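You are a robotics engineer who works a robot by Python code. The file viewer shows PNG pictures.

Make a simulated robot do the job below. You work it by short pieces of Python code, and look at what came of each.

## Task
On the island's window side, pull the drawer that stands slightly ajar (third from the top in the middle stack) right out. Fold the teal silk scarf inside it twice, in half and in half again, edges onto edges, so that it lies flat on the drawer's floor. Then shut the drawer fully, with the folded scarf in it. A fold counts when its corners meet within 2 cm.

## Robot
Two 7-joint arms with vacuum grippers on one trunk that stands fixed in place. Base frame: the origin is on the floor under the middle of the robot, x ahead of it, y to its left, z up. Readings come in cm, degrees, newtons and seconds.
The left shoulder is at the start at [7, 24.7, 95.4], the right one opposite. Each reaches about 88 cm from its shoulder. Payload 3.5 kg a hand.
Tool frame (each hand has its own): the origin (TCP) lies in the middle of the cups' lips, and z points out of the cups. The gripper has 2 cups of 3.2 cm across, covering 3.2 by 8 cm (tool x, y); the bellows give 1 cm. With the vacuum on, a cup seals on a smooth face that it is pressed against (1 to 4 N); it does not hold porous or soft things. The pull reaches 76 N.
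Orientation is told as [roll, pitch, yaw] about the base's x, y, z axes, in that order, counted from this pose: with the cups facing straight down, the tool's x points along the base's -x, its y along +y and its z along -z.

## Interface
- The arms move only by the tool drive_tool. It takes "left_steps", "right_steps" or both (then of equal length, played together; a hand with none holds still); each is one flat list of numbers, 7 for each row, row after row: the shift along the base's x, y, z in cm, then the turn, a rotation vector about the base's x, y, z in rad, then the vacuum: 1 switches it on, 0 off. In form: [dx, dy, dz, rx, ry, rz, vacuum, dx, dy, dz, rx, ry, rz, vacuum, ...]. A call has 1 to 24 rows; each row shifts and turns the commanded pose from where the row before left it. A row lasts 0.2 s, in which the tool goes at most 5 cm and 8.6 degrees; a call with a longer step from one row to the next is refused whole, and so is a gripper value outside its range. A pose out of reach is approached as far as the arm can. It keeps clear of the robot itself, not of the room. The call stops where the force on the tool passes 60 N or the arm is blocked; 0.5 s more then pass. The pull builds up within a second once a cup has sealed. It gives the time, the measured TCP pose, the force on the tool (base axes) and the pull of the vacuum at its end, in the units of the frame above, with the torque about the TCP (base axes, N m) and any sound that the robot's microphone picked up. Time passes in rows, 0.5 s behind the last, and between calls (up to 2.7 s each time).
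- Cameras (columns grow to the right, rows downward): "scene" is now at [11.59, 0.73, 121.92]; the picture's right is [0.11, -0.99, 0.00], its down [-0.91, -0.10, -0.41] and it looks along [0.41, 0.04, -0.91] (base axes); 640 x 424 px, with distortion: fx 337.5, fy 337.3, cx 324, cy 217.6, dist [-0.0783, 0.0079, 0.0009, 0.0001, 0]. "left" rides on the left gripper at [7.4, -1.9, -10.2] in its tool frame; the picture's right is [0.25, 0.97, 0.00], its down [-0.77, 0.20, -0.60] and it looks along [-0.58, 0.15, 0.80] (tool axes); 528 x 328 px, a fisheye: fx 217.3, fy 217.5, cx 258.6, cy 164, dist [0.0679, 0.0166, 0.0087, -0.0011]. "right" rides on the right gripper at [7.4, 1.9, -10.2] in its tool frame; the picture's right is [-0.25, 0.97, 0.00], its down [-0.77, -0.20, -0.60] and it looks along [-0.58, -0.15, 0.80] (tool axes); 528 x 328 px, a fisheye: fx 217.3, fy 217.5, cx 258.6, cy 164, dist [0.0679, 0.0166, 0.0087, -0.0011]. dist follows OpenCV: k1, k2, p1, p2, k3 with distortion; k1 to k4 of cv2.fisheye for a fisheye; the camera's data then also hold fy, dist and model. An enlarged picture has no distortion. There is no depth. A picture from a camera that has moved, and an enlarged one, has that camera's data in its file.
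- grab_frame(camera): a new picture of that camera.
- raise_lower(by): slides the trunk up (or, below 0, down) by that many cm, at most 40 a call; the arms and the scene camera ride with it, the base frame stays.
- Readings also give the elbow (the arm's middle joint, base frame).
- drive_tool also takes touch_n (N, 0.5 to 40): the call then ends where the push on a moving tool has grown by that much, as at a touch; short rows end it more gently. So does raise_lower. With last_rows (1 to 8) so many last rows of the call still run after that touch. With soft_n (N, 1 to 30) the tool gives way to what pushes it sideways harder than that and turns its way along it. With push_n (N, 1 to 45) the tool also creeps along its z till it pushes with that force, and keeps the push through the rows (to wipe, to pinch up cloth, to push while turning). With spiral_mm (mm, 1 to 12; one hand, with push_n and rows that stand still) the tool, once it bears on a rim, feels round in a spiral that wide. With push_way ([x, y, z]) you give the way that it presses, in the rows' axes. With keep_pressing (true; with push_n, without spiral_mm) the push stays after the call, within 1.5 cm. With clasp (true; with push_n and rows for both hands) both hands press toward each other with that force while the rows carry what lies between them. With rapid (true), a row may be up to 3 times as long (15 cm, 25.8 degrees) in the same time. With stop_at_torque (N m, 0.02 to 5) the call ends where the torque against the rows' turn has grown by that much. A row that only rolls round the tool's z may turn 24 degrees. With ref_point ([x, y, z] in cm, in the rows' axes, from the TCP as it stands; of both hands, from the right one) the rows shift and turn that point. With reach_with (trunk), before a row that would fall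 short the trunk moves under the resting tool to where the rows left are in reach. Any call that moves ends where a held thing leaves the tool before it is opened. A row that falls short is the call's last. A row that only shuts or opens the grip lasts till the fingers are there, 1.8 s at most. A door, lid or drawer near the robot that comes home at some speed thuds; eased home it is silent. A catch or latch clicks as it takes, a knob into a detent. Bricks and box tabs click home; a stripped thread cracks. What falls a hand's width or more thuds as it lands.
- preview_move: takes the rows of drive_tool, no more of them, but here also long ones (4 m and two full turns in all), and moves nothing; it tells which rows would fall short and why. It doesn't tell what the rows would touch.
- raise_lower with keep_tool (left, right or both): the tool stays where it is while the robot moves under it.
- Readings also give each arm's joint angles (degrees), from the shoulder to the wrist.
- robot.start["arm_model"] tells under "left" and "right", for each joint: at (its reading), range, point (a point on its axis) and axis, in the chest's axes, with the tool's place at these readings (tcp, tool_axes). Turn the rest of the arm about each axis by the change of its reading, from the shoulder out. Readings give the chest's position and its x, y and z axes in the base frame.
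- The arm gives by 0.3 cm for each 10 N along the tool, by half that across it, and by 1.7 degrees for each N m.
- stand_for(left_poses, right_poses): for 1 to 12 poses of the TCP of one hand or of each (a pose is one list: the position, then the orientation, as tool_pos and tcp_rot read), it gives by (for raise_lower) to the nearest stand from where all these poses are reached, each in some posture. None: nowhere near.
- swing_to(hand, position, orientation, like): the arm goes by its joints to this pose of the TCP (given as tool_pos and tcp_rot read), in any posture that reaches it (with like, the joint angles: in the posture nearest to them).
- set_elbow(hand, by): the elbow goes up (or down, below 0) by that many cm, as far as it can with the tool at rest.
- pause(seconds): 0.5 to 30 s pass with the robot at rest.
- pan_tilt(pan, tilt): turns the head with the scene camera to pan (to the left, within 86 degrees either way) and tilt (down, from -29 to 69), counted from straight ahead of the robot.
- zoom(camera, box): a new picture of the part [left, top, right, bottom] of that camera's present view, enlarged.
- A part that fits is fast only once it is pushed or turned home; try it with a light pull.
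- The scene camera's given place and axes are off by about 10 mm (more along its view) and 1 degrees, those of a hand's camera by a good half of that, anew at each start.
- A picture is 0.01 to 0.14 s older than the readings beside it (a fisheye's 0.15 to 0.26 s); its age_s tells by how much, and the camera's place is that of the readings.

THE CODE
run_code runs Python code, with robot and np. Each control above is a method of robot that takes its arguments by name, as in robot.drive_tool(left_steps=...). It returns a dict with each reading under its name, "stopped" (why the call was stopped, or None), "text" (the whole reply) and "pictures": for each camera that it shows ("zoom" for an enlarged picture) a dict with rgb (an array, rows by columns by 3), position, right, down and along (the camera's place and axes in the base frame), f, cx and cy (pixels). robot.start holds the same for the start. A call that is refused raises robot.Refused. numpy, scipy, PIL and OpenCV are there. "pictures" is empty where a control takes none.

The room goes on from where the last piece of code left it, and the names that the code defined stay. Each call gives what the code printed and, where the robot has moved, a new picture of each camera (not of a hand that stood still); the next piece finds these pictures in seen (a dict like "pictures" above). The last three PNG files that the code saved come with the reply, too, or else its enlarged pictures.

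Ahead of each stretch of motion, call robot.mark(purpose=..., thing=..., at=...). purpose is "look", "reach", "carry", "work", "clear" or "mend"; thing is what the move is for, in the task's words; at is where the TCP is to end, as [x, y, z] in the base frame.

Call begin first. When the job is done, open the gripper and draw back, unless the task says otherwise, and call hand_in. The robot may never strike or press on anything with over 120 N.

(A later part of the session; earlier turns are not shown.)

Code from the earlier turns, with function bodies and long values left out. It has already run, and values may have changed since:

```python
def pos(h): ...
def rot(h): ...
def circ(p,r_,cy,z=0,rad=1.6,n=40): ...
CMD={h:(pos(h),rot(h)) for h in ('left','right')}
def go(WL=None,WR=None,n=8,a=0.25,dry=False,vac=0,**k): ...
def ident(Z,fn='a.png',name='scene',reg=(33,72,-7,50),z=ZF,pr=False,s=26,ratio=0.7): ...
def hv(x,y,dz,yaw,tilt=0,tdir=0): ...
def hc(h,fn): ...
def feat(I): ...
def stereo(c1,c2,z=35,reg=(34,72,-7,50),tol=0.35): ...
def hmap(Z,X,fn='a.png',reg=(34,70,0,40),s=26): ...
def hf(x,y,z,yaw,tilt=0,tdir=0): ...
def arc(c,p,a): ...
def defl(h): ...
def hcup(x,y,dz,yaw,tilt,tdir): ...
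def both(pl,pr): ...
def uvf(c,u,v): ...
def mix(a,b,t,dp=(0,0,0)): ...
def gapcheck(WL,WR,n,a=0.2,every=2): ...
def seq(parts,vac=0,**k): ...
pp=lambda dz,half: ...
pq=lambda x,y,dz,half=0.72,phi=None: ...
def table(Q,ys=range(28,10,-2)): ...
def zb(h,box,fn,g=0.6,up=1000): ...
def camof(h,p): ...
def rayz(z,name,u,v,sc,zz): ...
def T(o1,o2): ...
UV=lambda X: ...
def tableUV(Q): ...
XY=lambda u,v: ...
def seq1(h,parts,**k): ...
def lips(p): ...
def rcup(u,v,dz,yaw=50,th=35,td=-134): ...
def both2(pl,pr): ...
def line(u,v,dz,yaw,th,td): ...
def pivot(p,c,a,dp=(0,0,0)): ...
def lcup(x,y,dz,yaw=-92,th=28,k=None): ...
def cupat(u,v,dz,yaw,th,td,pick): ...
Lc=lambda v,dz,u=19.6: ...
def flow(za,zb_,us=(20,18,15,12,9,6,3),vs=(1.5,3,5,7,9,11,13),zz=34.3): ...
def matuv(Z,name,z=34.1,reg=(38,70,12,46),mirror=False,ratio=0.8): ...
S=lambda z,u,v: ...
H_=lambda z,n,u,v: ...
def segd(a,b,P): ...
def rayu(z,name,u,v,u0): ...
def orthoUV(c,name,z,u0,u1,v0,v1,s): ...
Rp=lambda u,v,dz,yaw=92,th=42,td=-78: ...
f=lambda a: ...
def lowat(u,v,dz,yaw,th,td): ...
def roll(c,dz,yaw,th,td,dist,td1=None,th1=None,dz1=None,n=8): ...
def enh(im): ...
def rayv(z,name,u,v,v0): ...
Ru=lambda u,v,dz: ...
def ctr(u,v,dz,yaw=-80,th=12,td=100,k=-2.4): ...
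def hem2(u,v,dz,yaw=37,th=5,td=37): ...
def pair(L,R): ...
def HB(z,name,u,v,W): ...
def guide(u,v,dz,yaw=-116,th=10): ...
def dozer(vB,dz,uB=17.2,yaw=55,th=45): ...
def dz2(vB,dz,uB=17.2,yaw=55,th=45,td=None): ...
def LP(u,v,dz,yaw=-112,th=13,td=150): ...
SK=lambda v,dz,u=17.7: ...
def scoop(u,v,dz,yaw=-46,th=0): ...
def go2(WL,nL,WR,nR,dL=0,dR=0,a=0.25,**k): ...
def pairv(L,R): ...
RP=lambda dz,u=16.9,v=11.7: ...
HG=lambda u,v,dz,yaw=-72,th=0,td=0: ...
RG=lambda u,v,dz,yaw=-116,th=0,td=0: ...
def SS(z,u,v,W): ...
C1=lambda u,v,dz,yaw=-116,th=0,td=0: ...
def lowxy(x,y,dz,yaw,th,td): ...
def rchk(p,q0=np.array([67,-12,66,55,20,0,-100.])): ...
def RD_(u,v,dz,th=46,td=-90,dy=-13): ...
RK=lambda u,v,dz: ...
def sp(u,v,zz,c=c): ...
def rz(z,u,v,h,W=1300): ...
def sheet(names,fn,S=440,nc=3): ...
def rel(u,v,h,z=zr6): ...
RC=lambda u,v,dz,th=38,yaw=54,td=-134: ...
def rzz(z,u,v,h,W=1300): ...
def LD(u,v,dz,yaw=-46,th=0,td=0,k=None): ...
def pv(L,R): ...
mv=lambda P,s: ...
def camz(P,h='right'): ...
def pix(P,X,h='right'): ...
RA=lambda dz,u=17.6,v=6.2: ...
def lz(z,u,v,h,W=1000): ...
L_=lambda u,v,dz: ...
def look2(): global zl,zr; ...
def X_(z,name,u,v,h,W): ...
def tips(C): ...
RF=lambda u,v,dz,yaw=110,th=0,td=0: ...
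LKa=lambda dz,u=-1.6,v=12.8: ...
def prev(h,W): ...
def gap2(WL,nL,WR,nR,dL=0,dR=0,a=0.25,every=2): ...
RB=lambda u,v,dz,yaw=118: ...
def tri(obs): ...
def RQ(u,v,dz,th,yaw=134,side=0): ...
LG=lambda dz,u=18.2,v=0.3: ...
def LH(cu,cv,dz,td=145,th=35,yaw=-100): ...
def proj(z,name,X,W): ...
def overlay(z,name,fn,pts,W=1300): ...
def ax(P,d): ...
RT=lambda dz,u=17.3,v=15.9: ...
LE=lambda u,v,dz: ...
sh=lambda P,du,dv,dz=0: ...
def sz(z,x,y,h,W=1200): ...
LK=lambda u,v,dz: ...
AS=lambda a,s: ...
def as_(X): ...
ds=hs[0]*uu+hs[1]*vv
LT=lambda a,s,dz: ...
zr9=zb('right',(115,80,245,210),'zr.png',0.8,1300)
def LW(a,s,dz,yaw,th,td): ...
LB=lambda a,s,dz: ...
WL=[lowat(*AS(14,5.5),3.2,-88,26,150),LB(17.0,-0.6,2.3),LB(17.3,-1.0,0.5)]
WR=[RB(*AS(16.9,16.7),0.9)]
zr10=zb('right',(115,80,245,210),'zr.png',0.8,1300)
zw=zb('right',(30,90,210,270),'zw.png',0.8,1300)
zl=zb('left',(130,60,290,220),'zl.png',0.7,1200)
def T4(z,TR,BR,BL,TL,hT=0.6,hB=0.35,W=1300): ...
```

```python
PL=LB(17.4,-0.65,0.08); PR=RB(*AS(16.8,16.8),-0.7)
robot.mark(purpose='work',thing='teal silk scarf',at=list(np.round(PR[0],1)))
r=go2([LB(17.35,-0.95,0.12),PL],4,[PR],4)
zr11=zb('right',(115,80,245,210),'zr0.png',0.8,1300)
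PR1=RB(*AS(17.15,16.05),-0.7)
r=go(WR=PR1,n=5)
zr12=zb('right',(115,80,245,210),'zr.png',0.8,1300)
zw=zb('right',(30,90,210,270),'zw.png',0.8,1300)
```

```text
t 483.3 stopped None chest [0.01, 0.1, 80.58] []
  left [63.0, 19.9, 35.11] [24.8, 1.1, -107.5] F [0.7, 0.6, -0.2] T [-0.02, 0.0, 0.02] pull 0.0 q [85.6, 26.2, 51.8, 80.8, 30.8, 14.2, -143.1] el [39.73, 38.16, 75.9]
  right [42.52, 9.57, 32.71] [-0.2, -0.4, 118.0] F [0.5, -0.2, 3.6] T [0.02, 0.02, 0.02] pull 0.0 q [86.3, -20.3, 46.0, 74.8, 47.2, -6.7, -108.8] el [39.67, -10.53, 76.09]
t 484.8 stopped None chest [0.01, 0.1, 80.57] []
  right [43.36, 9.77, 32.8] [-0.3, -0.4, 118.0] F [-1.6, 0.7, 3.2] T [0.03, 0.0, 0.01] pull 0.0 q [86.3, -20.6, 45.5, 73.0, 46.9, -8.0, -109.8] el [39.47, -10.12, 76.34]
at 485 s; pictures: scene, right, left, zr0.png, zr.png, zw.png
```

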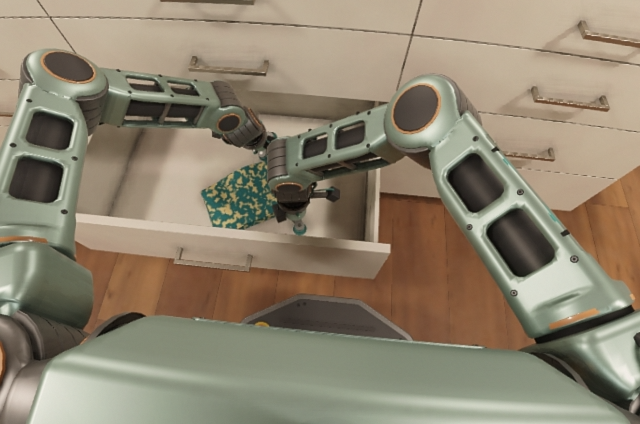

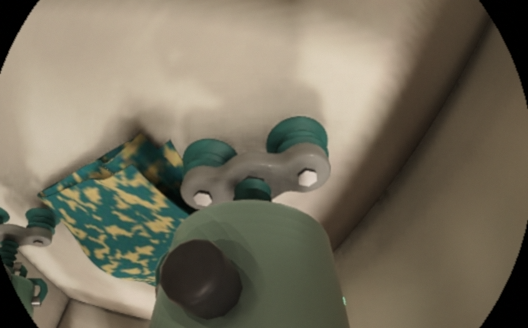

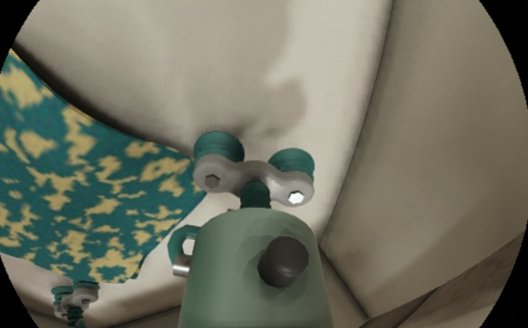

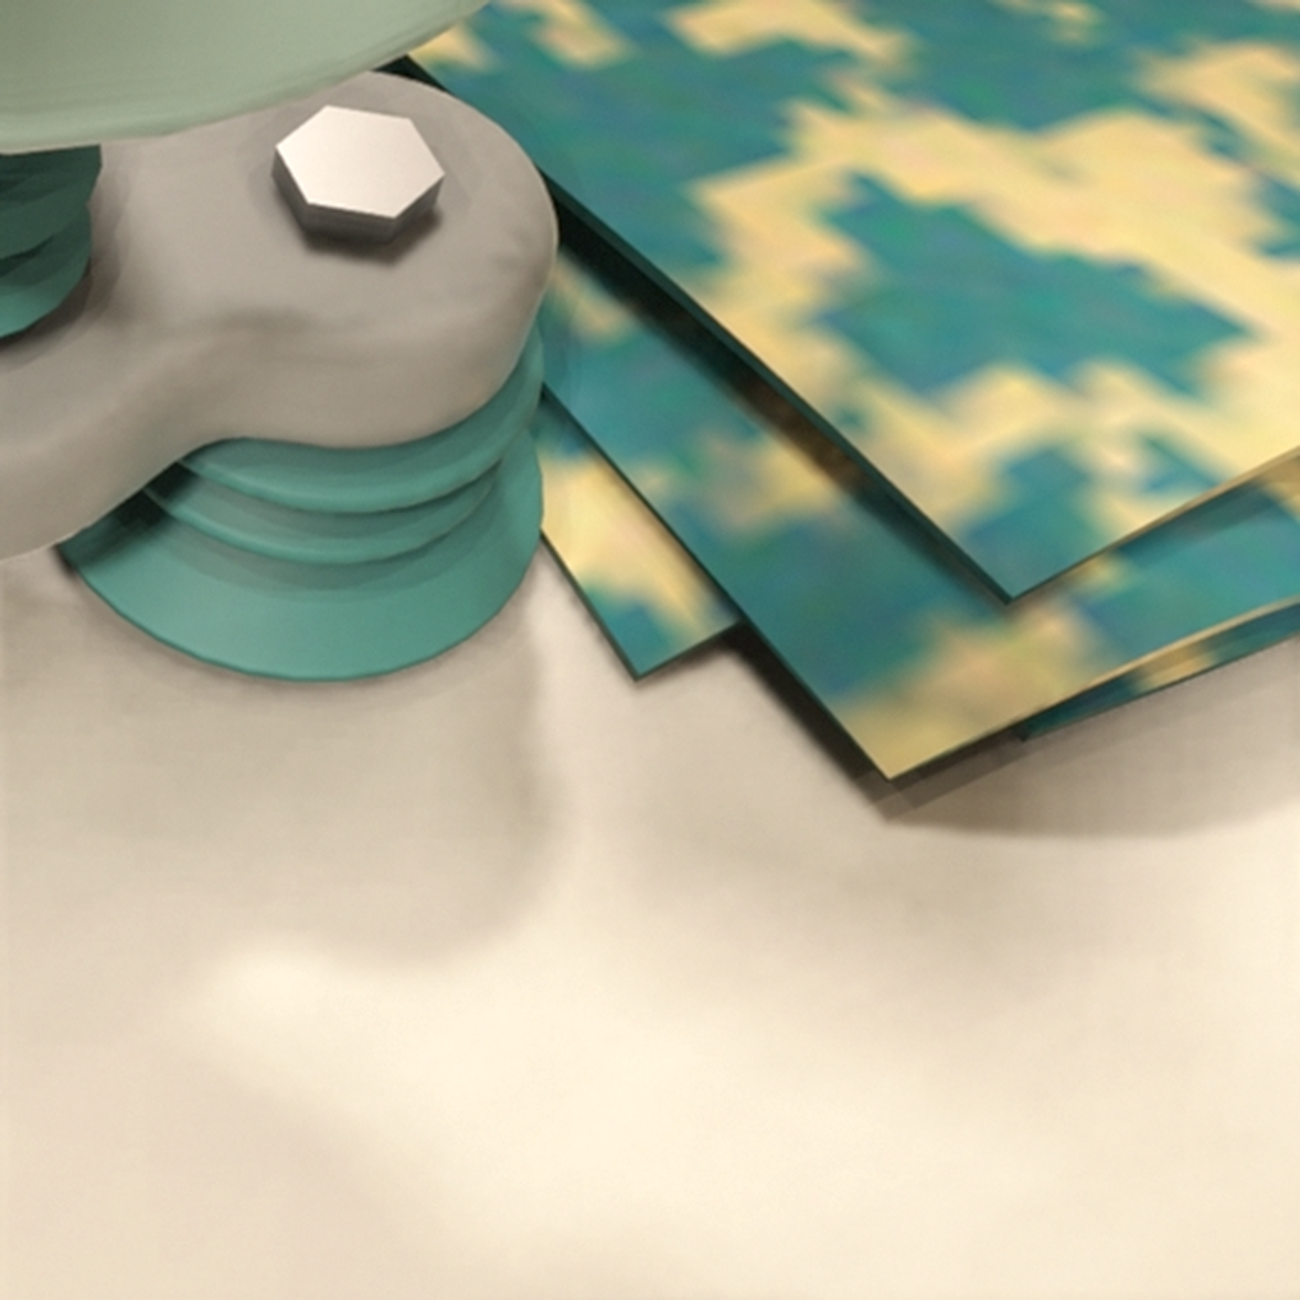

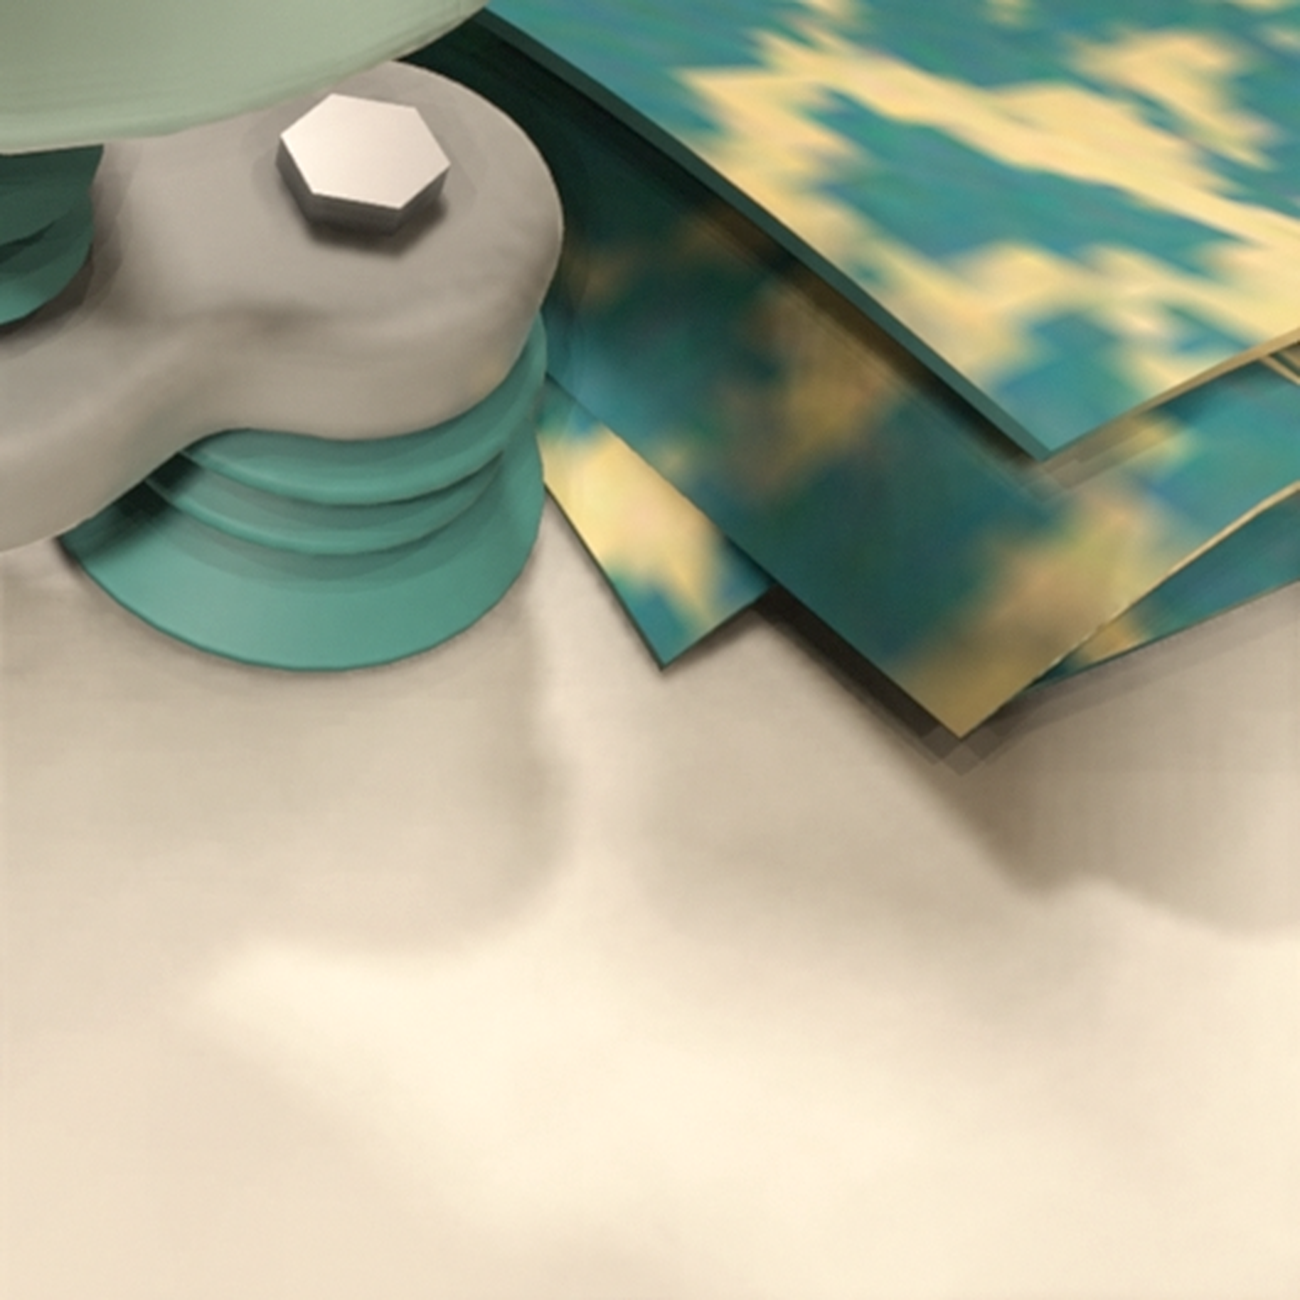

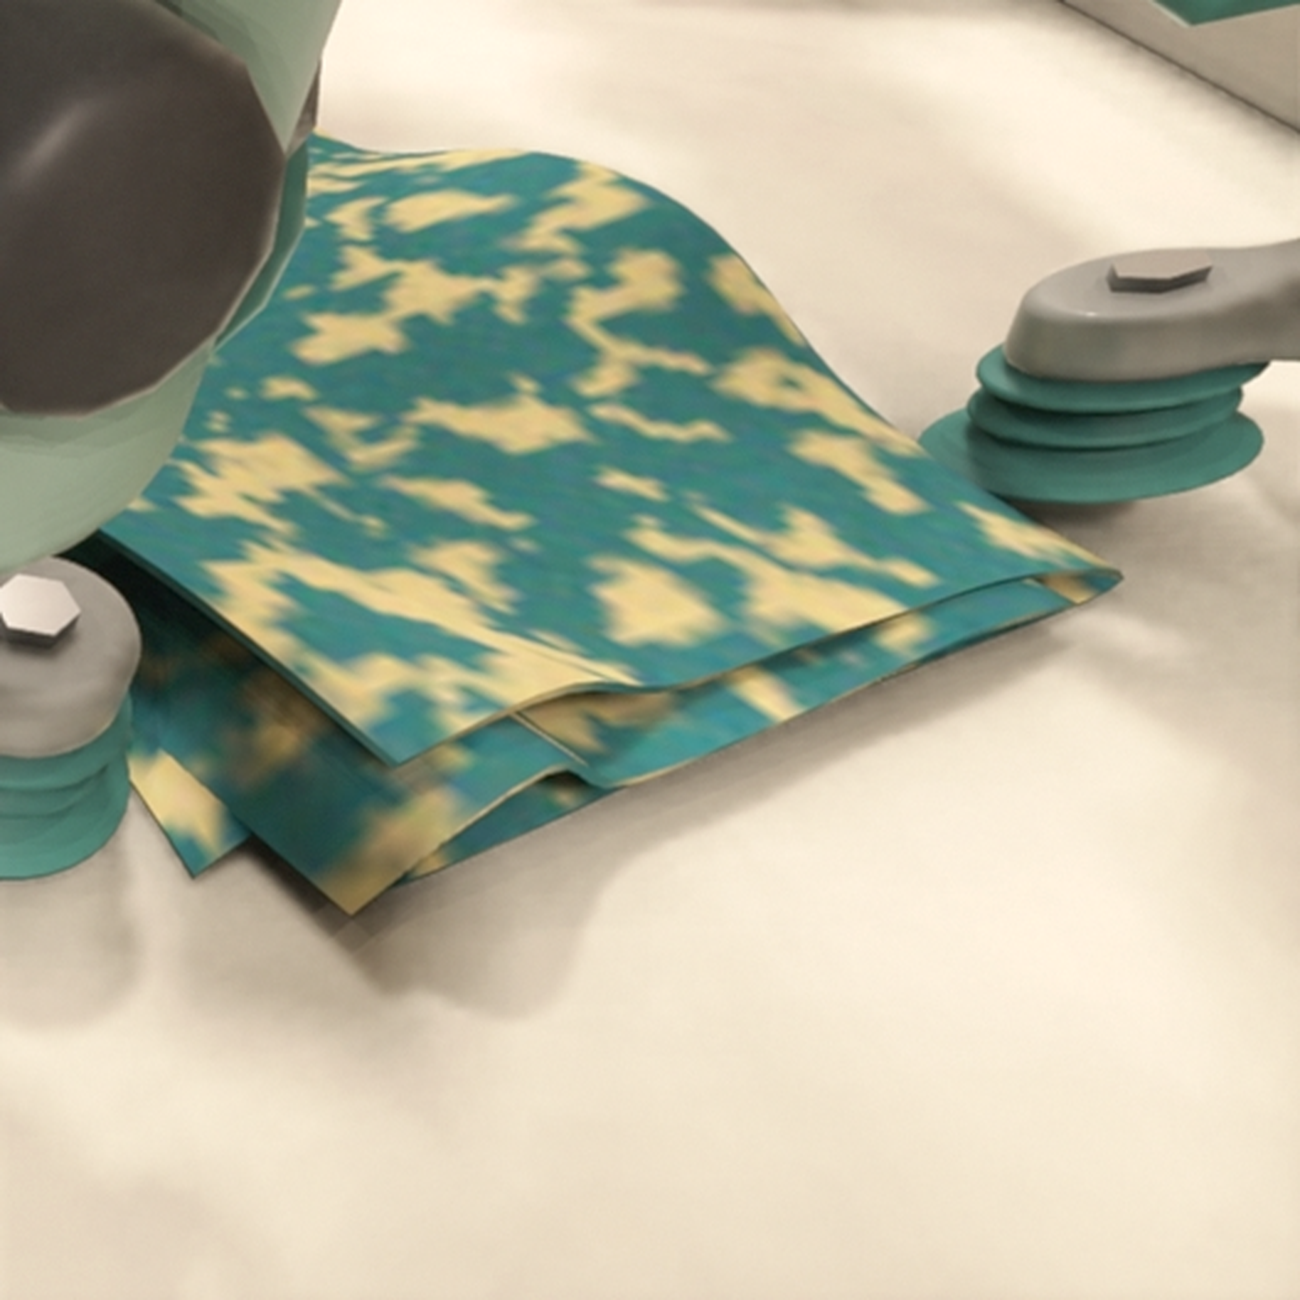

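```python
T4(zr11,(1011,603),(889,779),(638,681),(1020,741))
T4(zr12,(1047,460),(960,739),(664,669),None,hT=0.9,hB=0.35)
print('TL side',[as_(X_(zr12,'right',*p,0.06,1300)) for p in [(1040,683),(1290,583)]])
print('G',as_(X_(zw,'right',1123,577,0.5,1300)),"G'",as_(X_(zw,'right',1078,603,0.5,1300)))
zg=zb('right',(30,160,80,210),'zg.png',0.7,1000)
zt=zb('right',(100,115,180,195),'zt.png',0.6,1300)
zl=zb('left',(30,130,200,300),'zl.png',0.7,1200)
```

```text
{'TR': [19.34, 13.75], 'BR': [19.99, 14.93], 'BL': [18.91, 15.75], 'TL': [19.94, 13.85]}
{'TR-BR': 1.37, 'TR-BL': 2.11, 'TR-TL': 0.81, 'BR-BL': 1.37, 'BR-TL': 1.12, 'BL-TL': 2.16}
{'TR': [19.17, 12.5], 'BR': [20.36, 13.74], 'BL': [19.36, 14.89]}
{'TR-BR': 1.8, 'TR-BL': 2.52, 'BR-BL': 1.54}
TL side [array([20.11, 12.82,  0.06]), array([20.02, 10.91,  0.06])]
G [19.44  0.66  0.5 ] G' [19.6   1.77  0.5 ]
at 485 s; pictures: zg.png, zt.png, zl.png
```

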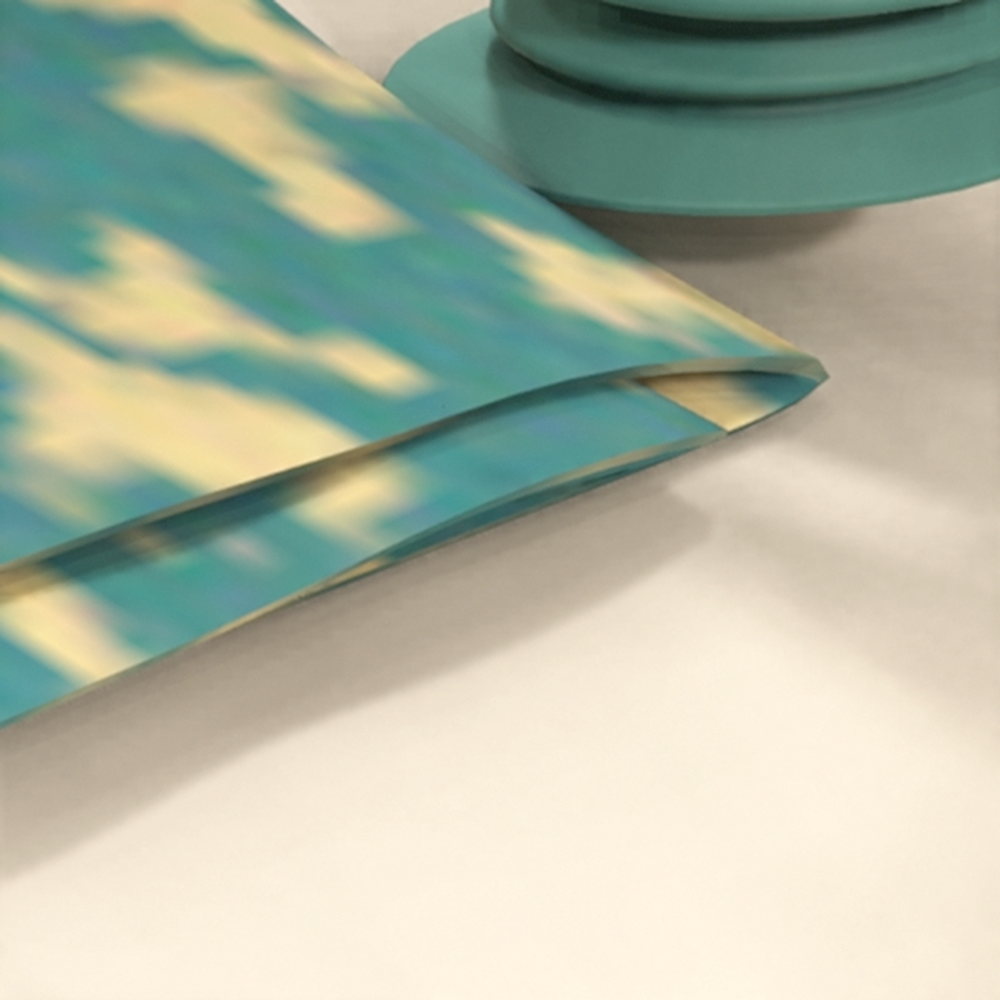

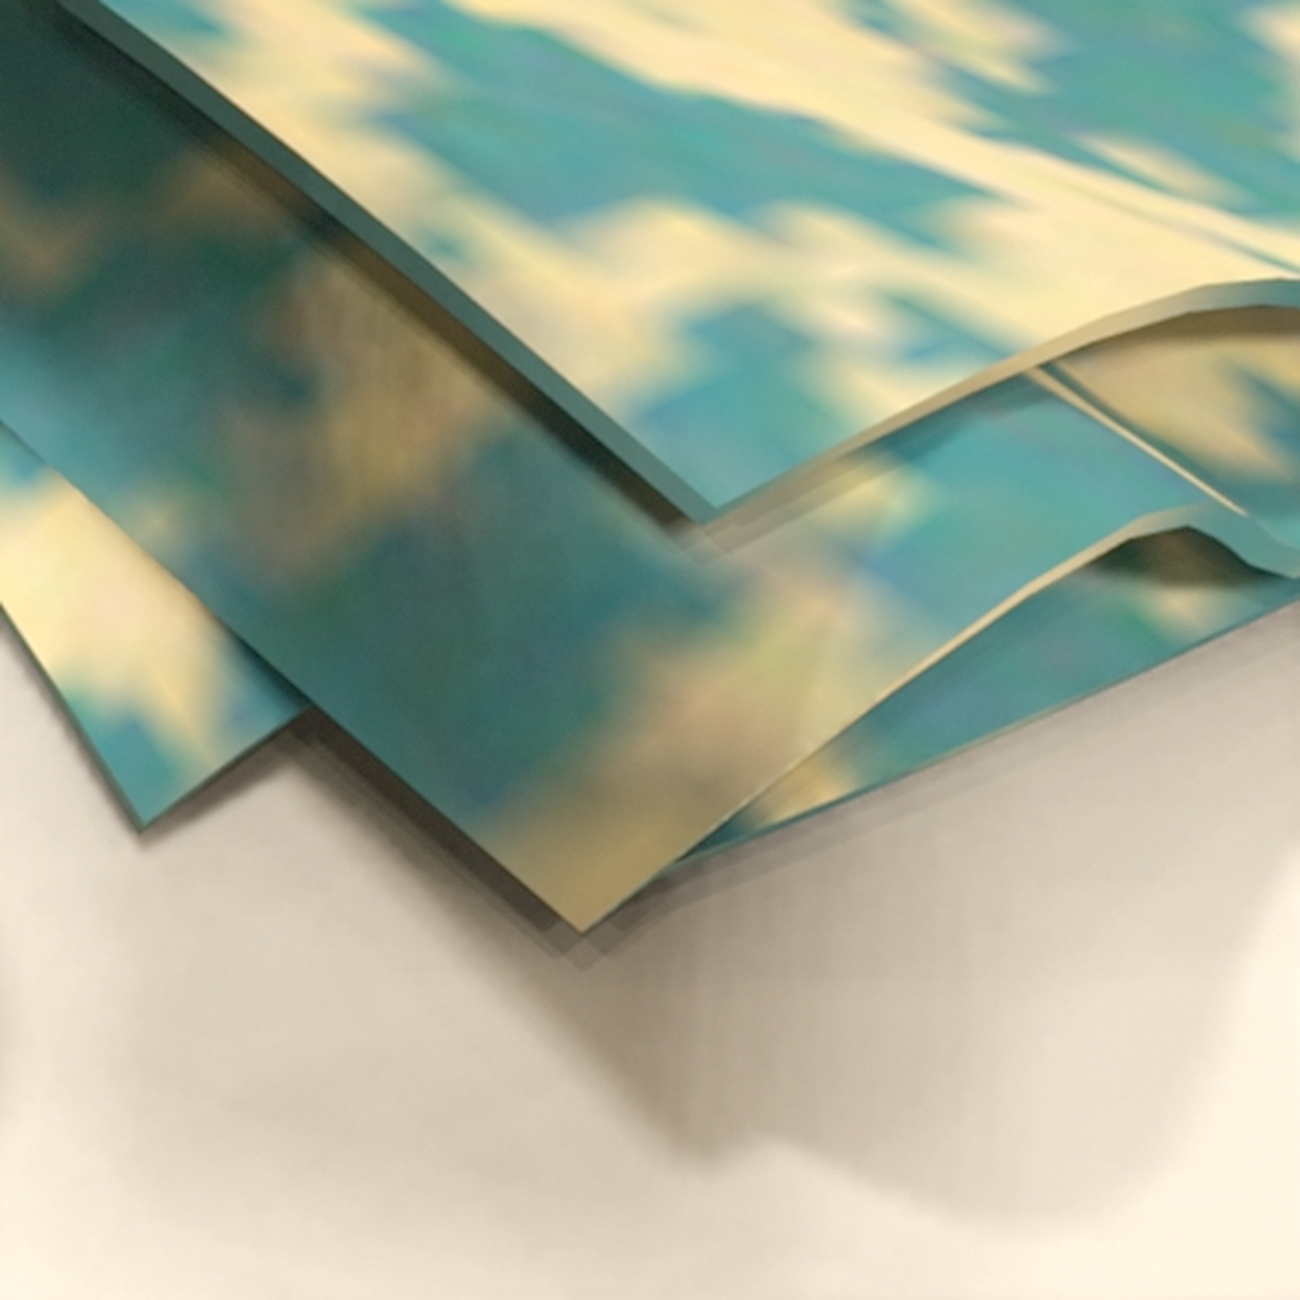

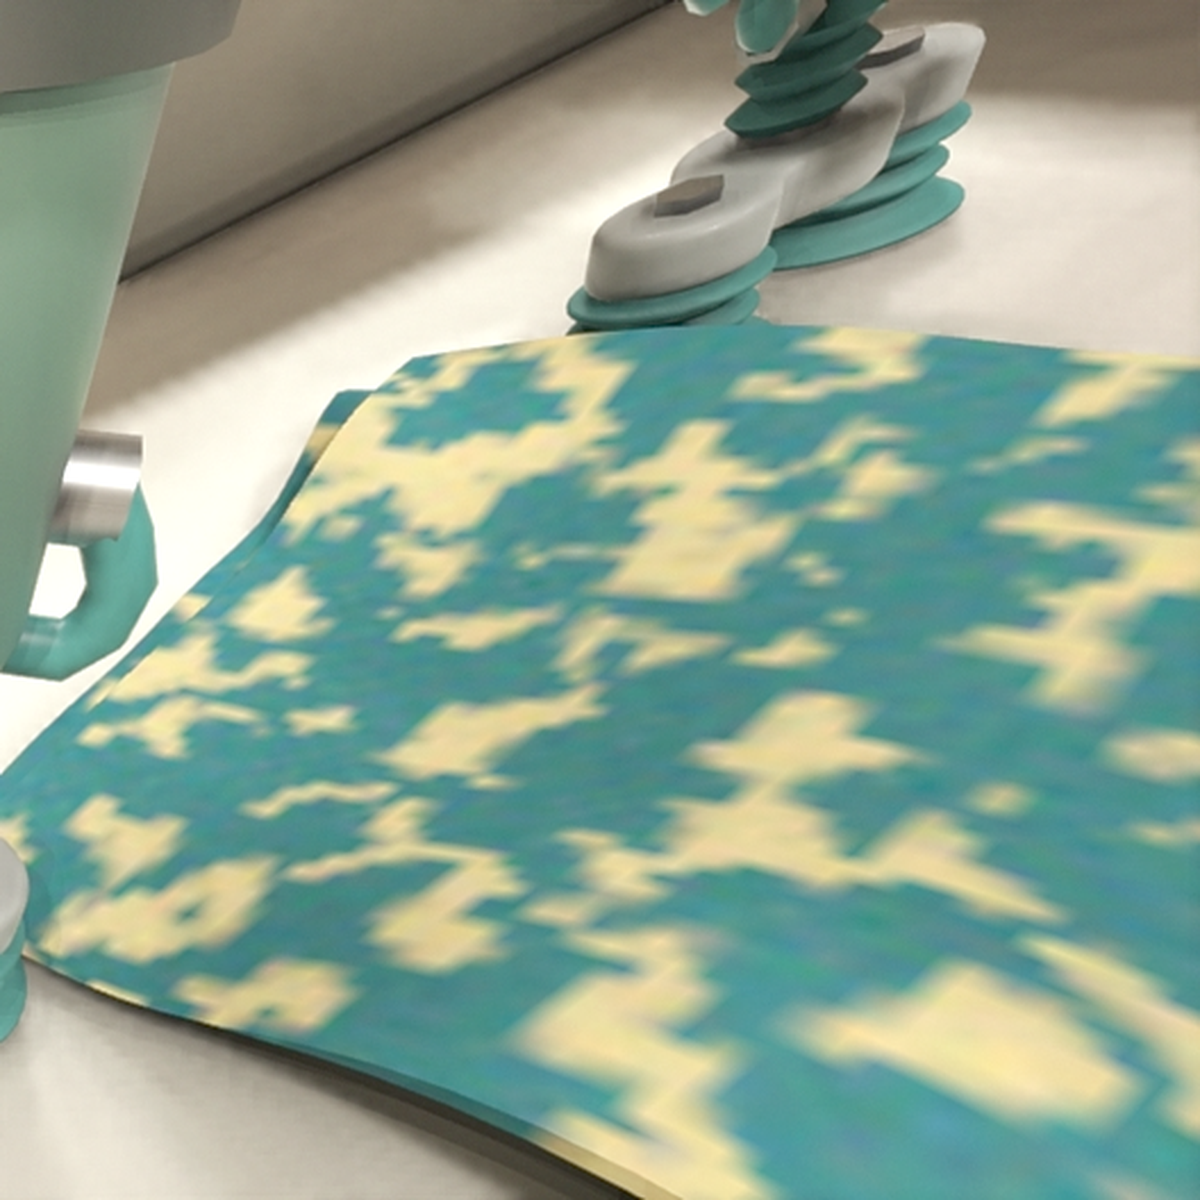

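```python
RR=lambda a,s,dz,th,yaw=122: RQ(*AS(a,s),dz,th,yaw)
for yaw in (122,112,134):
  for th in (24,12,5):
    P=RR(18.3,14.7,-0.2,th,yaw)
    for nm,L in (('now',CMD['left']),('140',LW(17.4,-0.65,0.08,-108,30,145)[0])):
        g=pv(L,P); print(yaw,th,nm,'gap %.1f'%g[0],g[1],g[3],'err %.1f'%g[5],np.round(g[7]),'cam %.1f'%camz(P),P[0].round(1))
```

```text
122 24 now gap 5.9 (11, 1) (5.0, 'front', 17) err 0.0 [  89.  -18.   43.   77.   35.   14. -113.] cam 10.8 [50.4 12.7 34.8]
122 24 140 gap 6.9 (11, 1) (5.0, 'front', 17) err 0.0 [  89.  -18.   43.   77.   35.   14. -113.] cam 10.8 [50.4 12.7 34.8]
122 12 now gap 4.7 (11, 12) (8.2, 'front', 15) err 0.0 [  87.  -22.   43.   65.   40.   -4. -117.] cam 11.1 [50.6 12.8 34. ]
122 12 140 gap 5.5 (11, 12) (8.2, 'front', 15) err 0.0 [  87.  -22.   43.   65.   40.   -4. -117.] cam 11.1 [50.6 12.8 34. ]
122 5 now gap 2.7 (30, 30) (9.2, 'wallR', 9) err 0.0 [  81.  -23.   51.   52.   53.  -10. -129.] cam 11.0 [50.7 12.8 33.5]
122 5 140 gap 4.7 (11, 12) (9.2, 'wallR', 9) err 0.0 [  81.  -23.   51.   52.   53.  -10. -129.] cam 11.0 [50.7 12.8 33.5]
112 24 now gap 6.0 (11, 1) (4.7, 'front', 17) err 0.0 [  88.  -19.   44.   76.   40.   15. -103.] cam 10.8 [50.7 12.1 34.8]
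112 24 140 gap 7.1 (11, 1) (4.7, 'front', 17) err 0.0 [  88.  -19.   44.   76.   40.   15. -103.] cam 10.8 [50.7 12.1 34.8]
112 12 now gap 4.8 (11, 12) (7.9, 'wallR', 9) err 0.0 [  86.  -22.   45.   64.   44.   -3. -109.] cam 11.1 [51.  12.2 34. ]
112 12 140 gap 5.8 (11, 12) (7.9, 'wallR', 9) err 0.0 [  86.  -22.   45.   64.   44.   -3. -109.] cam 11.1 [51.  12.2 34. ]
112 5 now gap 3.0 (30, 30) (8.4, 'wallR', 9) err 0.0 [  81.  -23.   49.   53.   52.  -10. -118.] cam 11.0 [51.  12.2 33.5]
112 5 140 gap 5.0 (11, 12) (8.4, 'wallR', 9) err 0.0 [  81.  -23.   49.   53.   52.  -10. -118.] cam 11.0 [51.  12.2 33.5]
134 24 now gap 6.1 (11, 1) (5.5, 'front', 17) err 0.0 [  90.  -17.   41.   78.   28.   11. -125.] cam 10.8 [50.  13.3 34.8]
134 24 140 gap 6.9 (11, 1) (5.5, 'front', 17) err 0.0 [  90.  -17.   41.   78.   28.   11. -125.] cam 10.8 [50.  13.3 34.8]
134 12 now gap 4.9 (30, 30) (8.2, 'front', 15) err 0.0 [  88.  -23.   40.   66.   36.   -7. -126.] cam 11.1 [50.1 13.4 34. ]
134 12 140 gap 5.6 (11, 12) (8.2, 'front', 15) err 0.0 [  88.  -23.   40.   66.   36.   -7. -126.] cam 11.1 [50.1 13.4 34. ]
134 5 now gap 2.6 (30, 30) (9.9, 'front', 15) err 0.0 [  80.  -23.   52.   52.   53.   -9. -142.] cam 11.0 [50.2 13.5 33.5]
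134 5 140 gap 4.8 (11, 12) (9.9, 'front', 15) err 0.0 [  80.  -23.   52.   52.   53.   -9. -142.] cam 11.0 [50.2 13.5 33.5]
at 485 s; pictures: none, as the robot has not moved
```

```python
def RG(a,s,th,tt,dz=0.0,yaw=122,hb=2.6):
    """plate rocked to th about its hem-side rim at (a,s); the tool leans by tt"""
    P=RR(a,s,dz,th,yaw); J=P[0]+P[1].apply([0,0,1])*hb; r2=RR(a,s,dz,tt,yaw)[1]
    return (J-r2.apply([0,0,1])*hb,r2)
WR=[RB(*AS(17.15,16.1),0.1),RB(*AS(17.0,16.9),0.9),RG(17.3,21.0,10,10,2.0),RG(17.7,16.3,24,24,1.6),RG(17.8,15.45,26,26,0.7)]
gap2([CMD['left']],13,WR,13,0,0,2)
robot.mark(purpose='reach',thing='teal silk scarf',at=list(np.round(WR[-1][0],1)))
r=go(WR=WR,n=13)
zq=zb('right',(190,50,370,230),'zq.png',0.7,1300)
zw=zb('right',(60,40,300,280),'zw.png',0.7,1300)
```

```text
2 [63.1 19.9 35.2] [43.4  9.8 33.4] gap 8.1 (4.7, 'h2', 14) (4.5, 'front', 17) lip 0.2 0.1 err 0.0 0.0
4 [63.1 19.9 35.2] [42.8  9.5 34.7] gap 8.9 (4.7, 'h2', 14) (3.9, 'front', 17) lip 0.2 1.4 err 0.0 0.0
6 [63.1 19.9 35.2] [44.4 10.1 36. ] gap 9.9 (4.7, 'h2', 14) (3.8, 'front', 17) lip 0.2 2.1 err 0.0 0.0
8 [63.1 19.9 35.2] [46.7 11.2 36.5] gap 8.7 (4.7, 'h2', 14) (3.6, 'front', 17) lip 0.2 2.0 err 0.0 0.0
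10 [63.1 19.9 35.2] [48.5 12.2 36.6] gap 6.9 (4.7, 'h2', 14) (3.6, 'front', 17) lip 0.2 1.8 err 0.0 0.0
12 [63.1 19.9 35.2] [49.4 12.6 36. ] gap 6.2 (4.7, 'h2', 14) (3.6, 'front', 17) lip 0.2 1.0 err 0.0 0.0
13 [63.1 19.9 35.2] [49.5 12.6 35.9] gap 6.2 (4.7, 'h2', 14) (3.6, 'front', 17) lip 0.2 0.8 err 0.0 0.0
every row is in reach
t 487.6 stopped None chest [0.03, -0.02, 80.17] []
  right [49.49, 12.63, 35.74] [-25.9, -0.3, 122.1] F [0.9, 0.2, -0.3] T [0.0, 0.01, -0.01] pull 0.3 q [88.6, -15.4, 47.6, 81.5, 37.5, 19.5, -114.3] el [41.18, -12.61, 77.43]
at 488 s; pictures: scene, right, zq.png, zw.png
```

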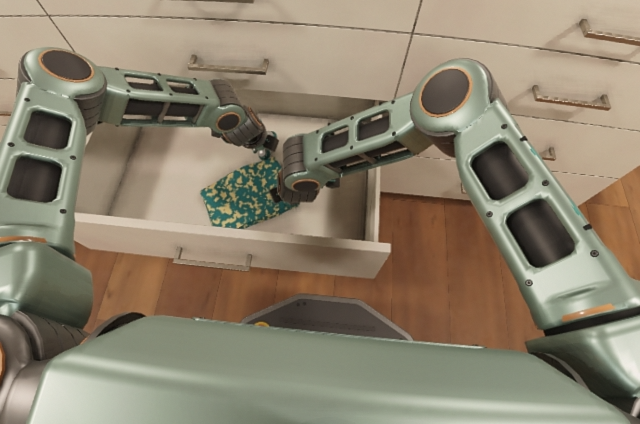

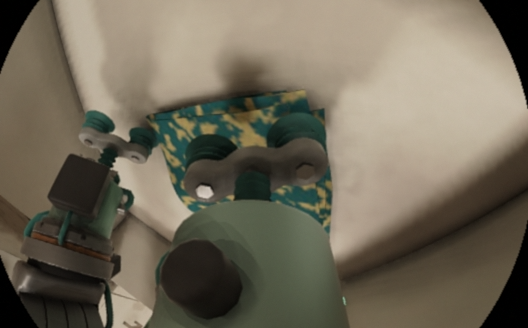

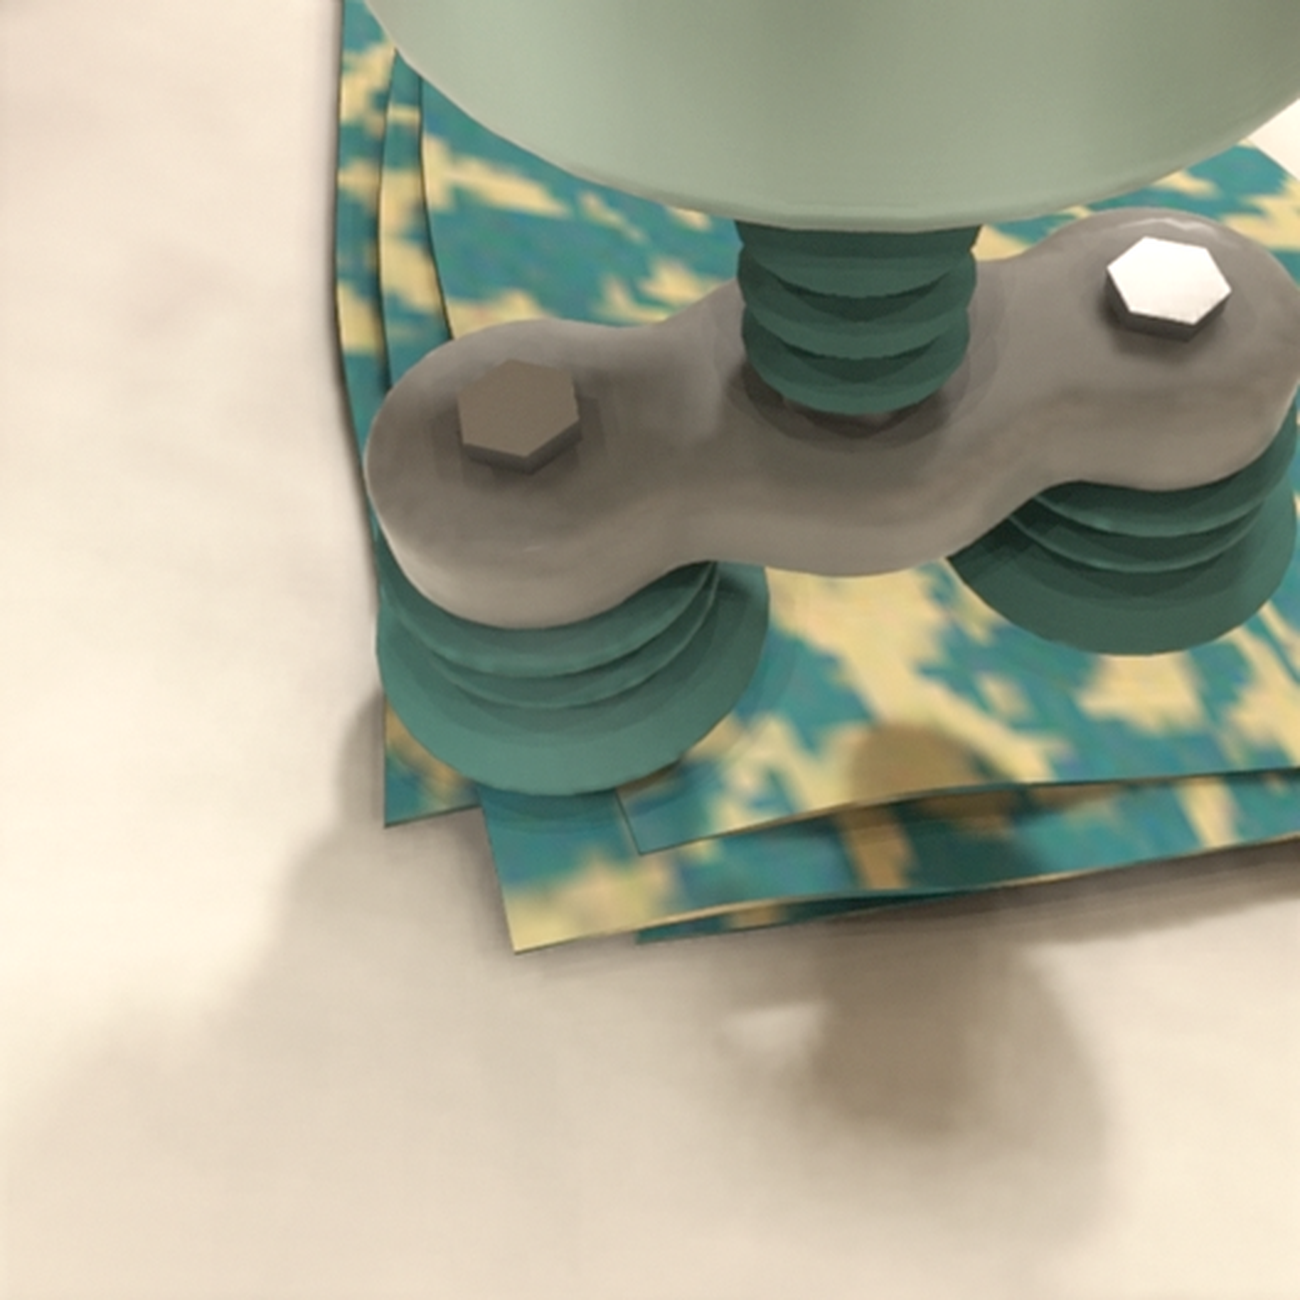

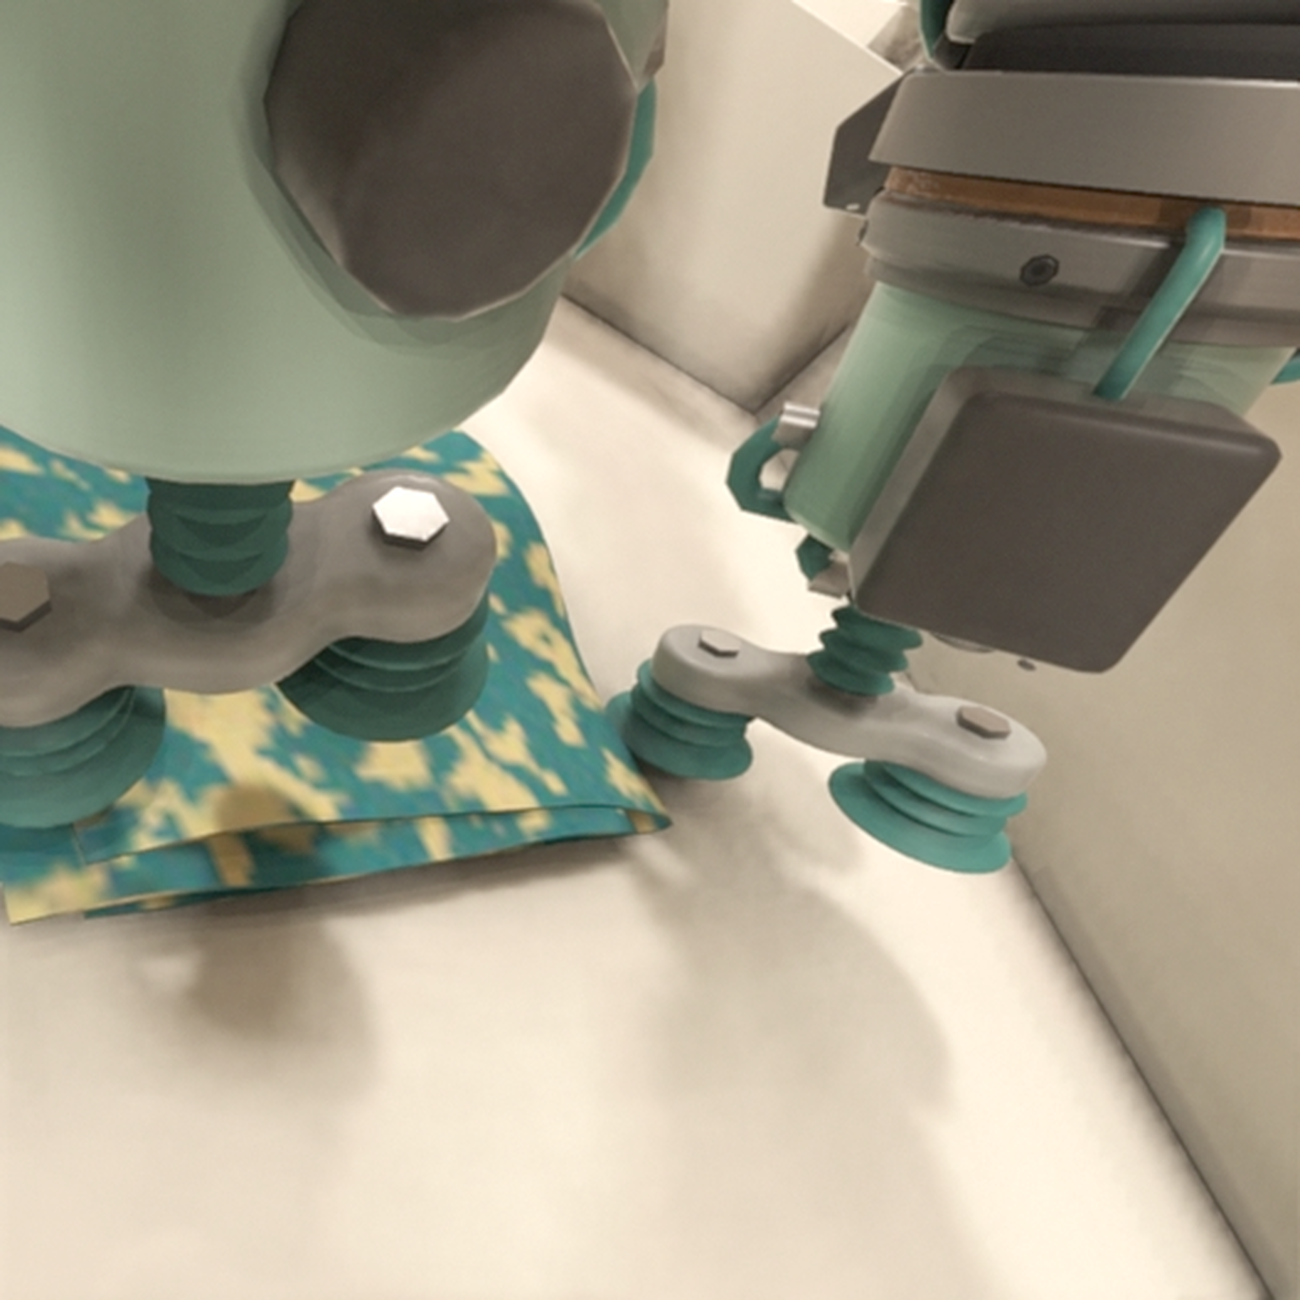

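```python
T4(zq,(640,854),(515,952),(386,827),(637,942))
print('G',as_(X_(zw,'right',671,824,0.5,1300)),"G'",as_(X_(zw,'right',638,834,0.45,1300)))
print('cam',as_(np.array(zq['position'])))
print([as_(l) for l in lips((pos('right'),rot('right')))])
print('BL hem',[as_(X_(zq,'right',*p,0.12,1300)) for p in [(385,700),(365,500),(340,350),(338,150)]])
print('BR hem',[as_(X_(zq,'right',*p,0.35,1300)) for p in [(480,790),(388,380),(380,180)]])
print('TR hem',[as_(X_(zq,'right',*p,0.6,1300)) for p in [(618,790),(452,335),(423,150)]])
```

```text
{'TR': [19.66, 13.6], 'BR': [20.27, 14.65], 'BL': [19.08, 15.49], 'TL': [20.17, 13.53]}
{'TR-BR': 1.24, 'TR-BL': 2.03, 'TR-TL': 0.75, 'BR-BL': 1.47, 'BR-TL': 1.16, 'BL-TL': 2.24}
G [19.52  0.4   0.5 ] G' [19.67  1.59  0.45]
cam [25.31 18.22 10.66]
[array([17.82, 15.44,  0.69]), array([17.85, 11.13,  2.79])]
BL hem [array([17.93, 15.42,  0.12]), array([15.78, 15.47,  0.12]), array([13.85, 15.6 ,  0.12]), array([10.64, 15.48,  0.12])]
BR hem [array([18.91, 14.77,  0.35]), array([14.42, 15.21,  0.35]), array([11.34, 15.1 ,  0.35])]
TR hem [array([19.08, 13.69,  0.6 ]), array([13.93, 14.59,  0.6 ]), array([10.98, 14.64,  0.6 ])]
at 488 s; pictures: none, as the robot has not moved
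```

```python
P0=RG(17.9,15.22,21,26,0.0); P1=RG(18.35,14.35,18,23,0.0)
robot.mark(purpose='work',thing='teal silk scarf',at=list(np.round(P1[0],1)))
r=go(WR=[RG(17.9,15.22,26,26,0.05),P0],n=4)
zq0=zb('right',(190,50,370,230),'zq0.png',0.7,1300)
r=go(WR=P1,n=5)
zq1=zb('right',(190,50,370,230),'zq.png',0.7,1300)
zw=zb('right',(110,40,350,280),'zw.png',0.7,1300)
```

```text
t 488.6 stopped None chest [0.03, -0.02, 80.17] []
  right [49.96, 12.85, 34.85] [-25.9, -0.3, 122.1] F [-0.3, -0.1, -0.5] T [0.0, 0.01, 0.03] pull 0.2 q [87.4, -16.1, 46.7, 78.9, 36.4, 18.6, -115.5] el [40.57, -12.57, 76.42]
t 490.0 stopped None chest [-0.05, -0.01, 80.28] []
  right [51.06, 12.79, 34.47] [-23.5, -0.5, 122.0] F [0.2, -0.2, 0.8] T [-0.02, 0.03, -0.03] pull 0.0 q [86.3, -16.1, 47.6, 74.5, 37.6, 13.9, -118.1] el [40.56, -12.58, 76.03]
at 490 s; pictures: scene, right, zq0.png, zq.png, zw.png
```

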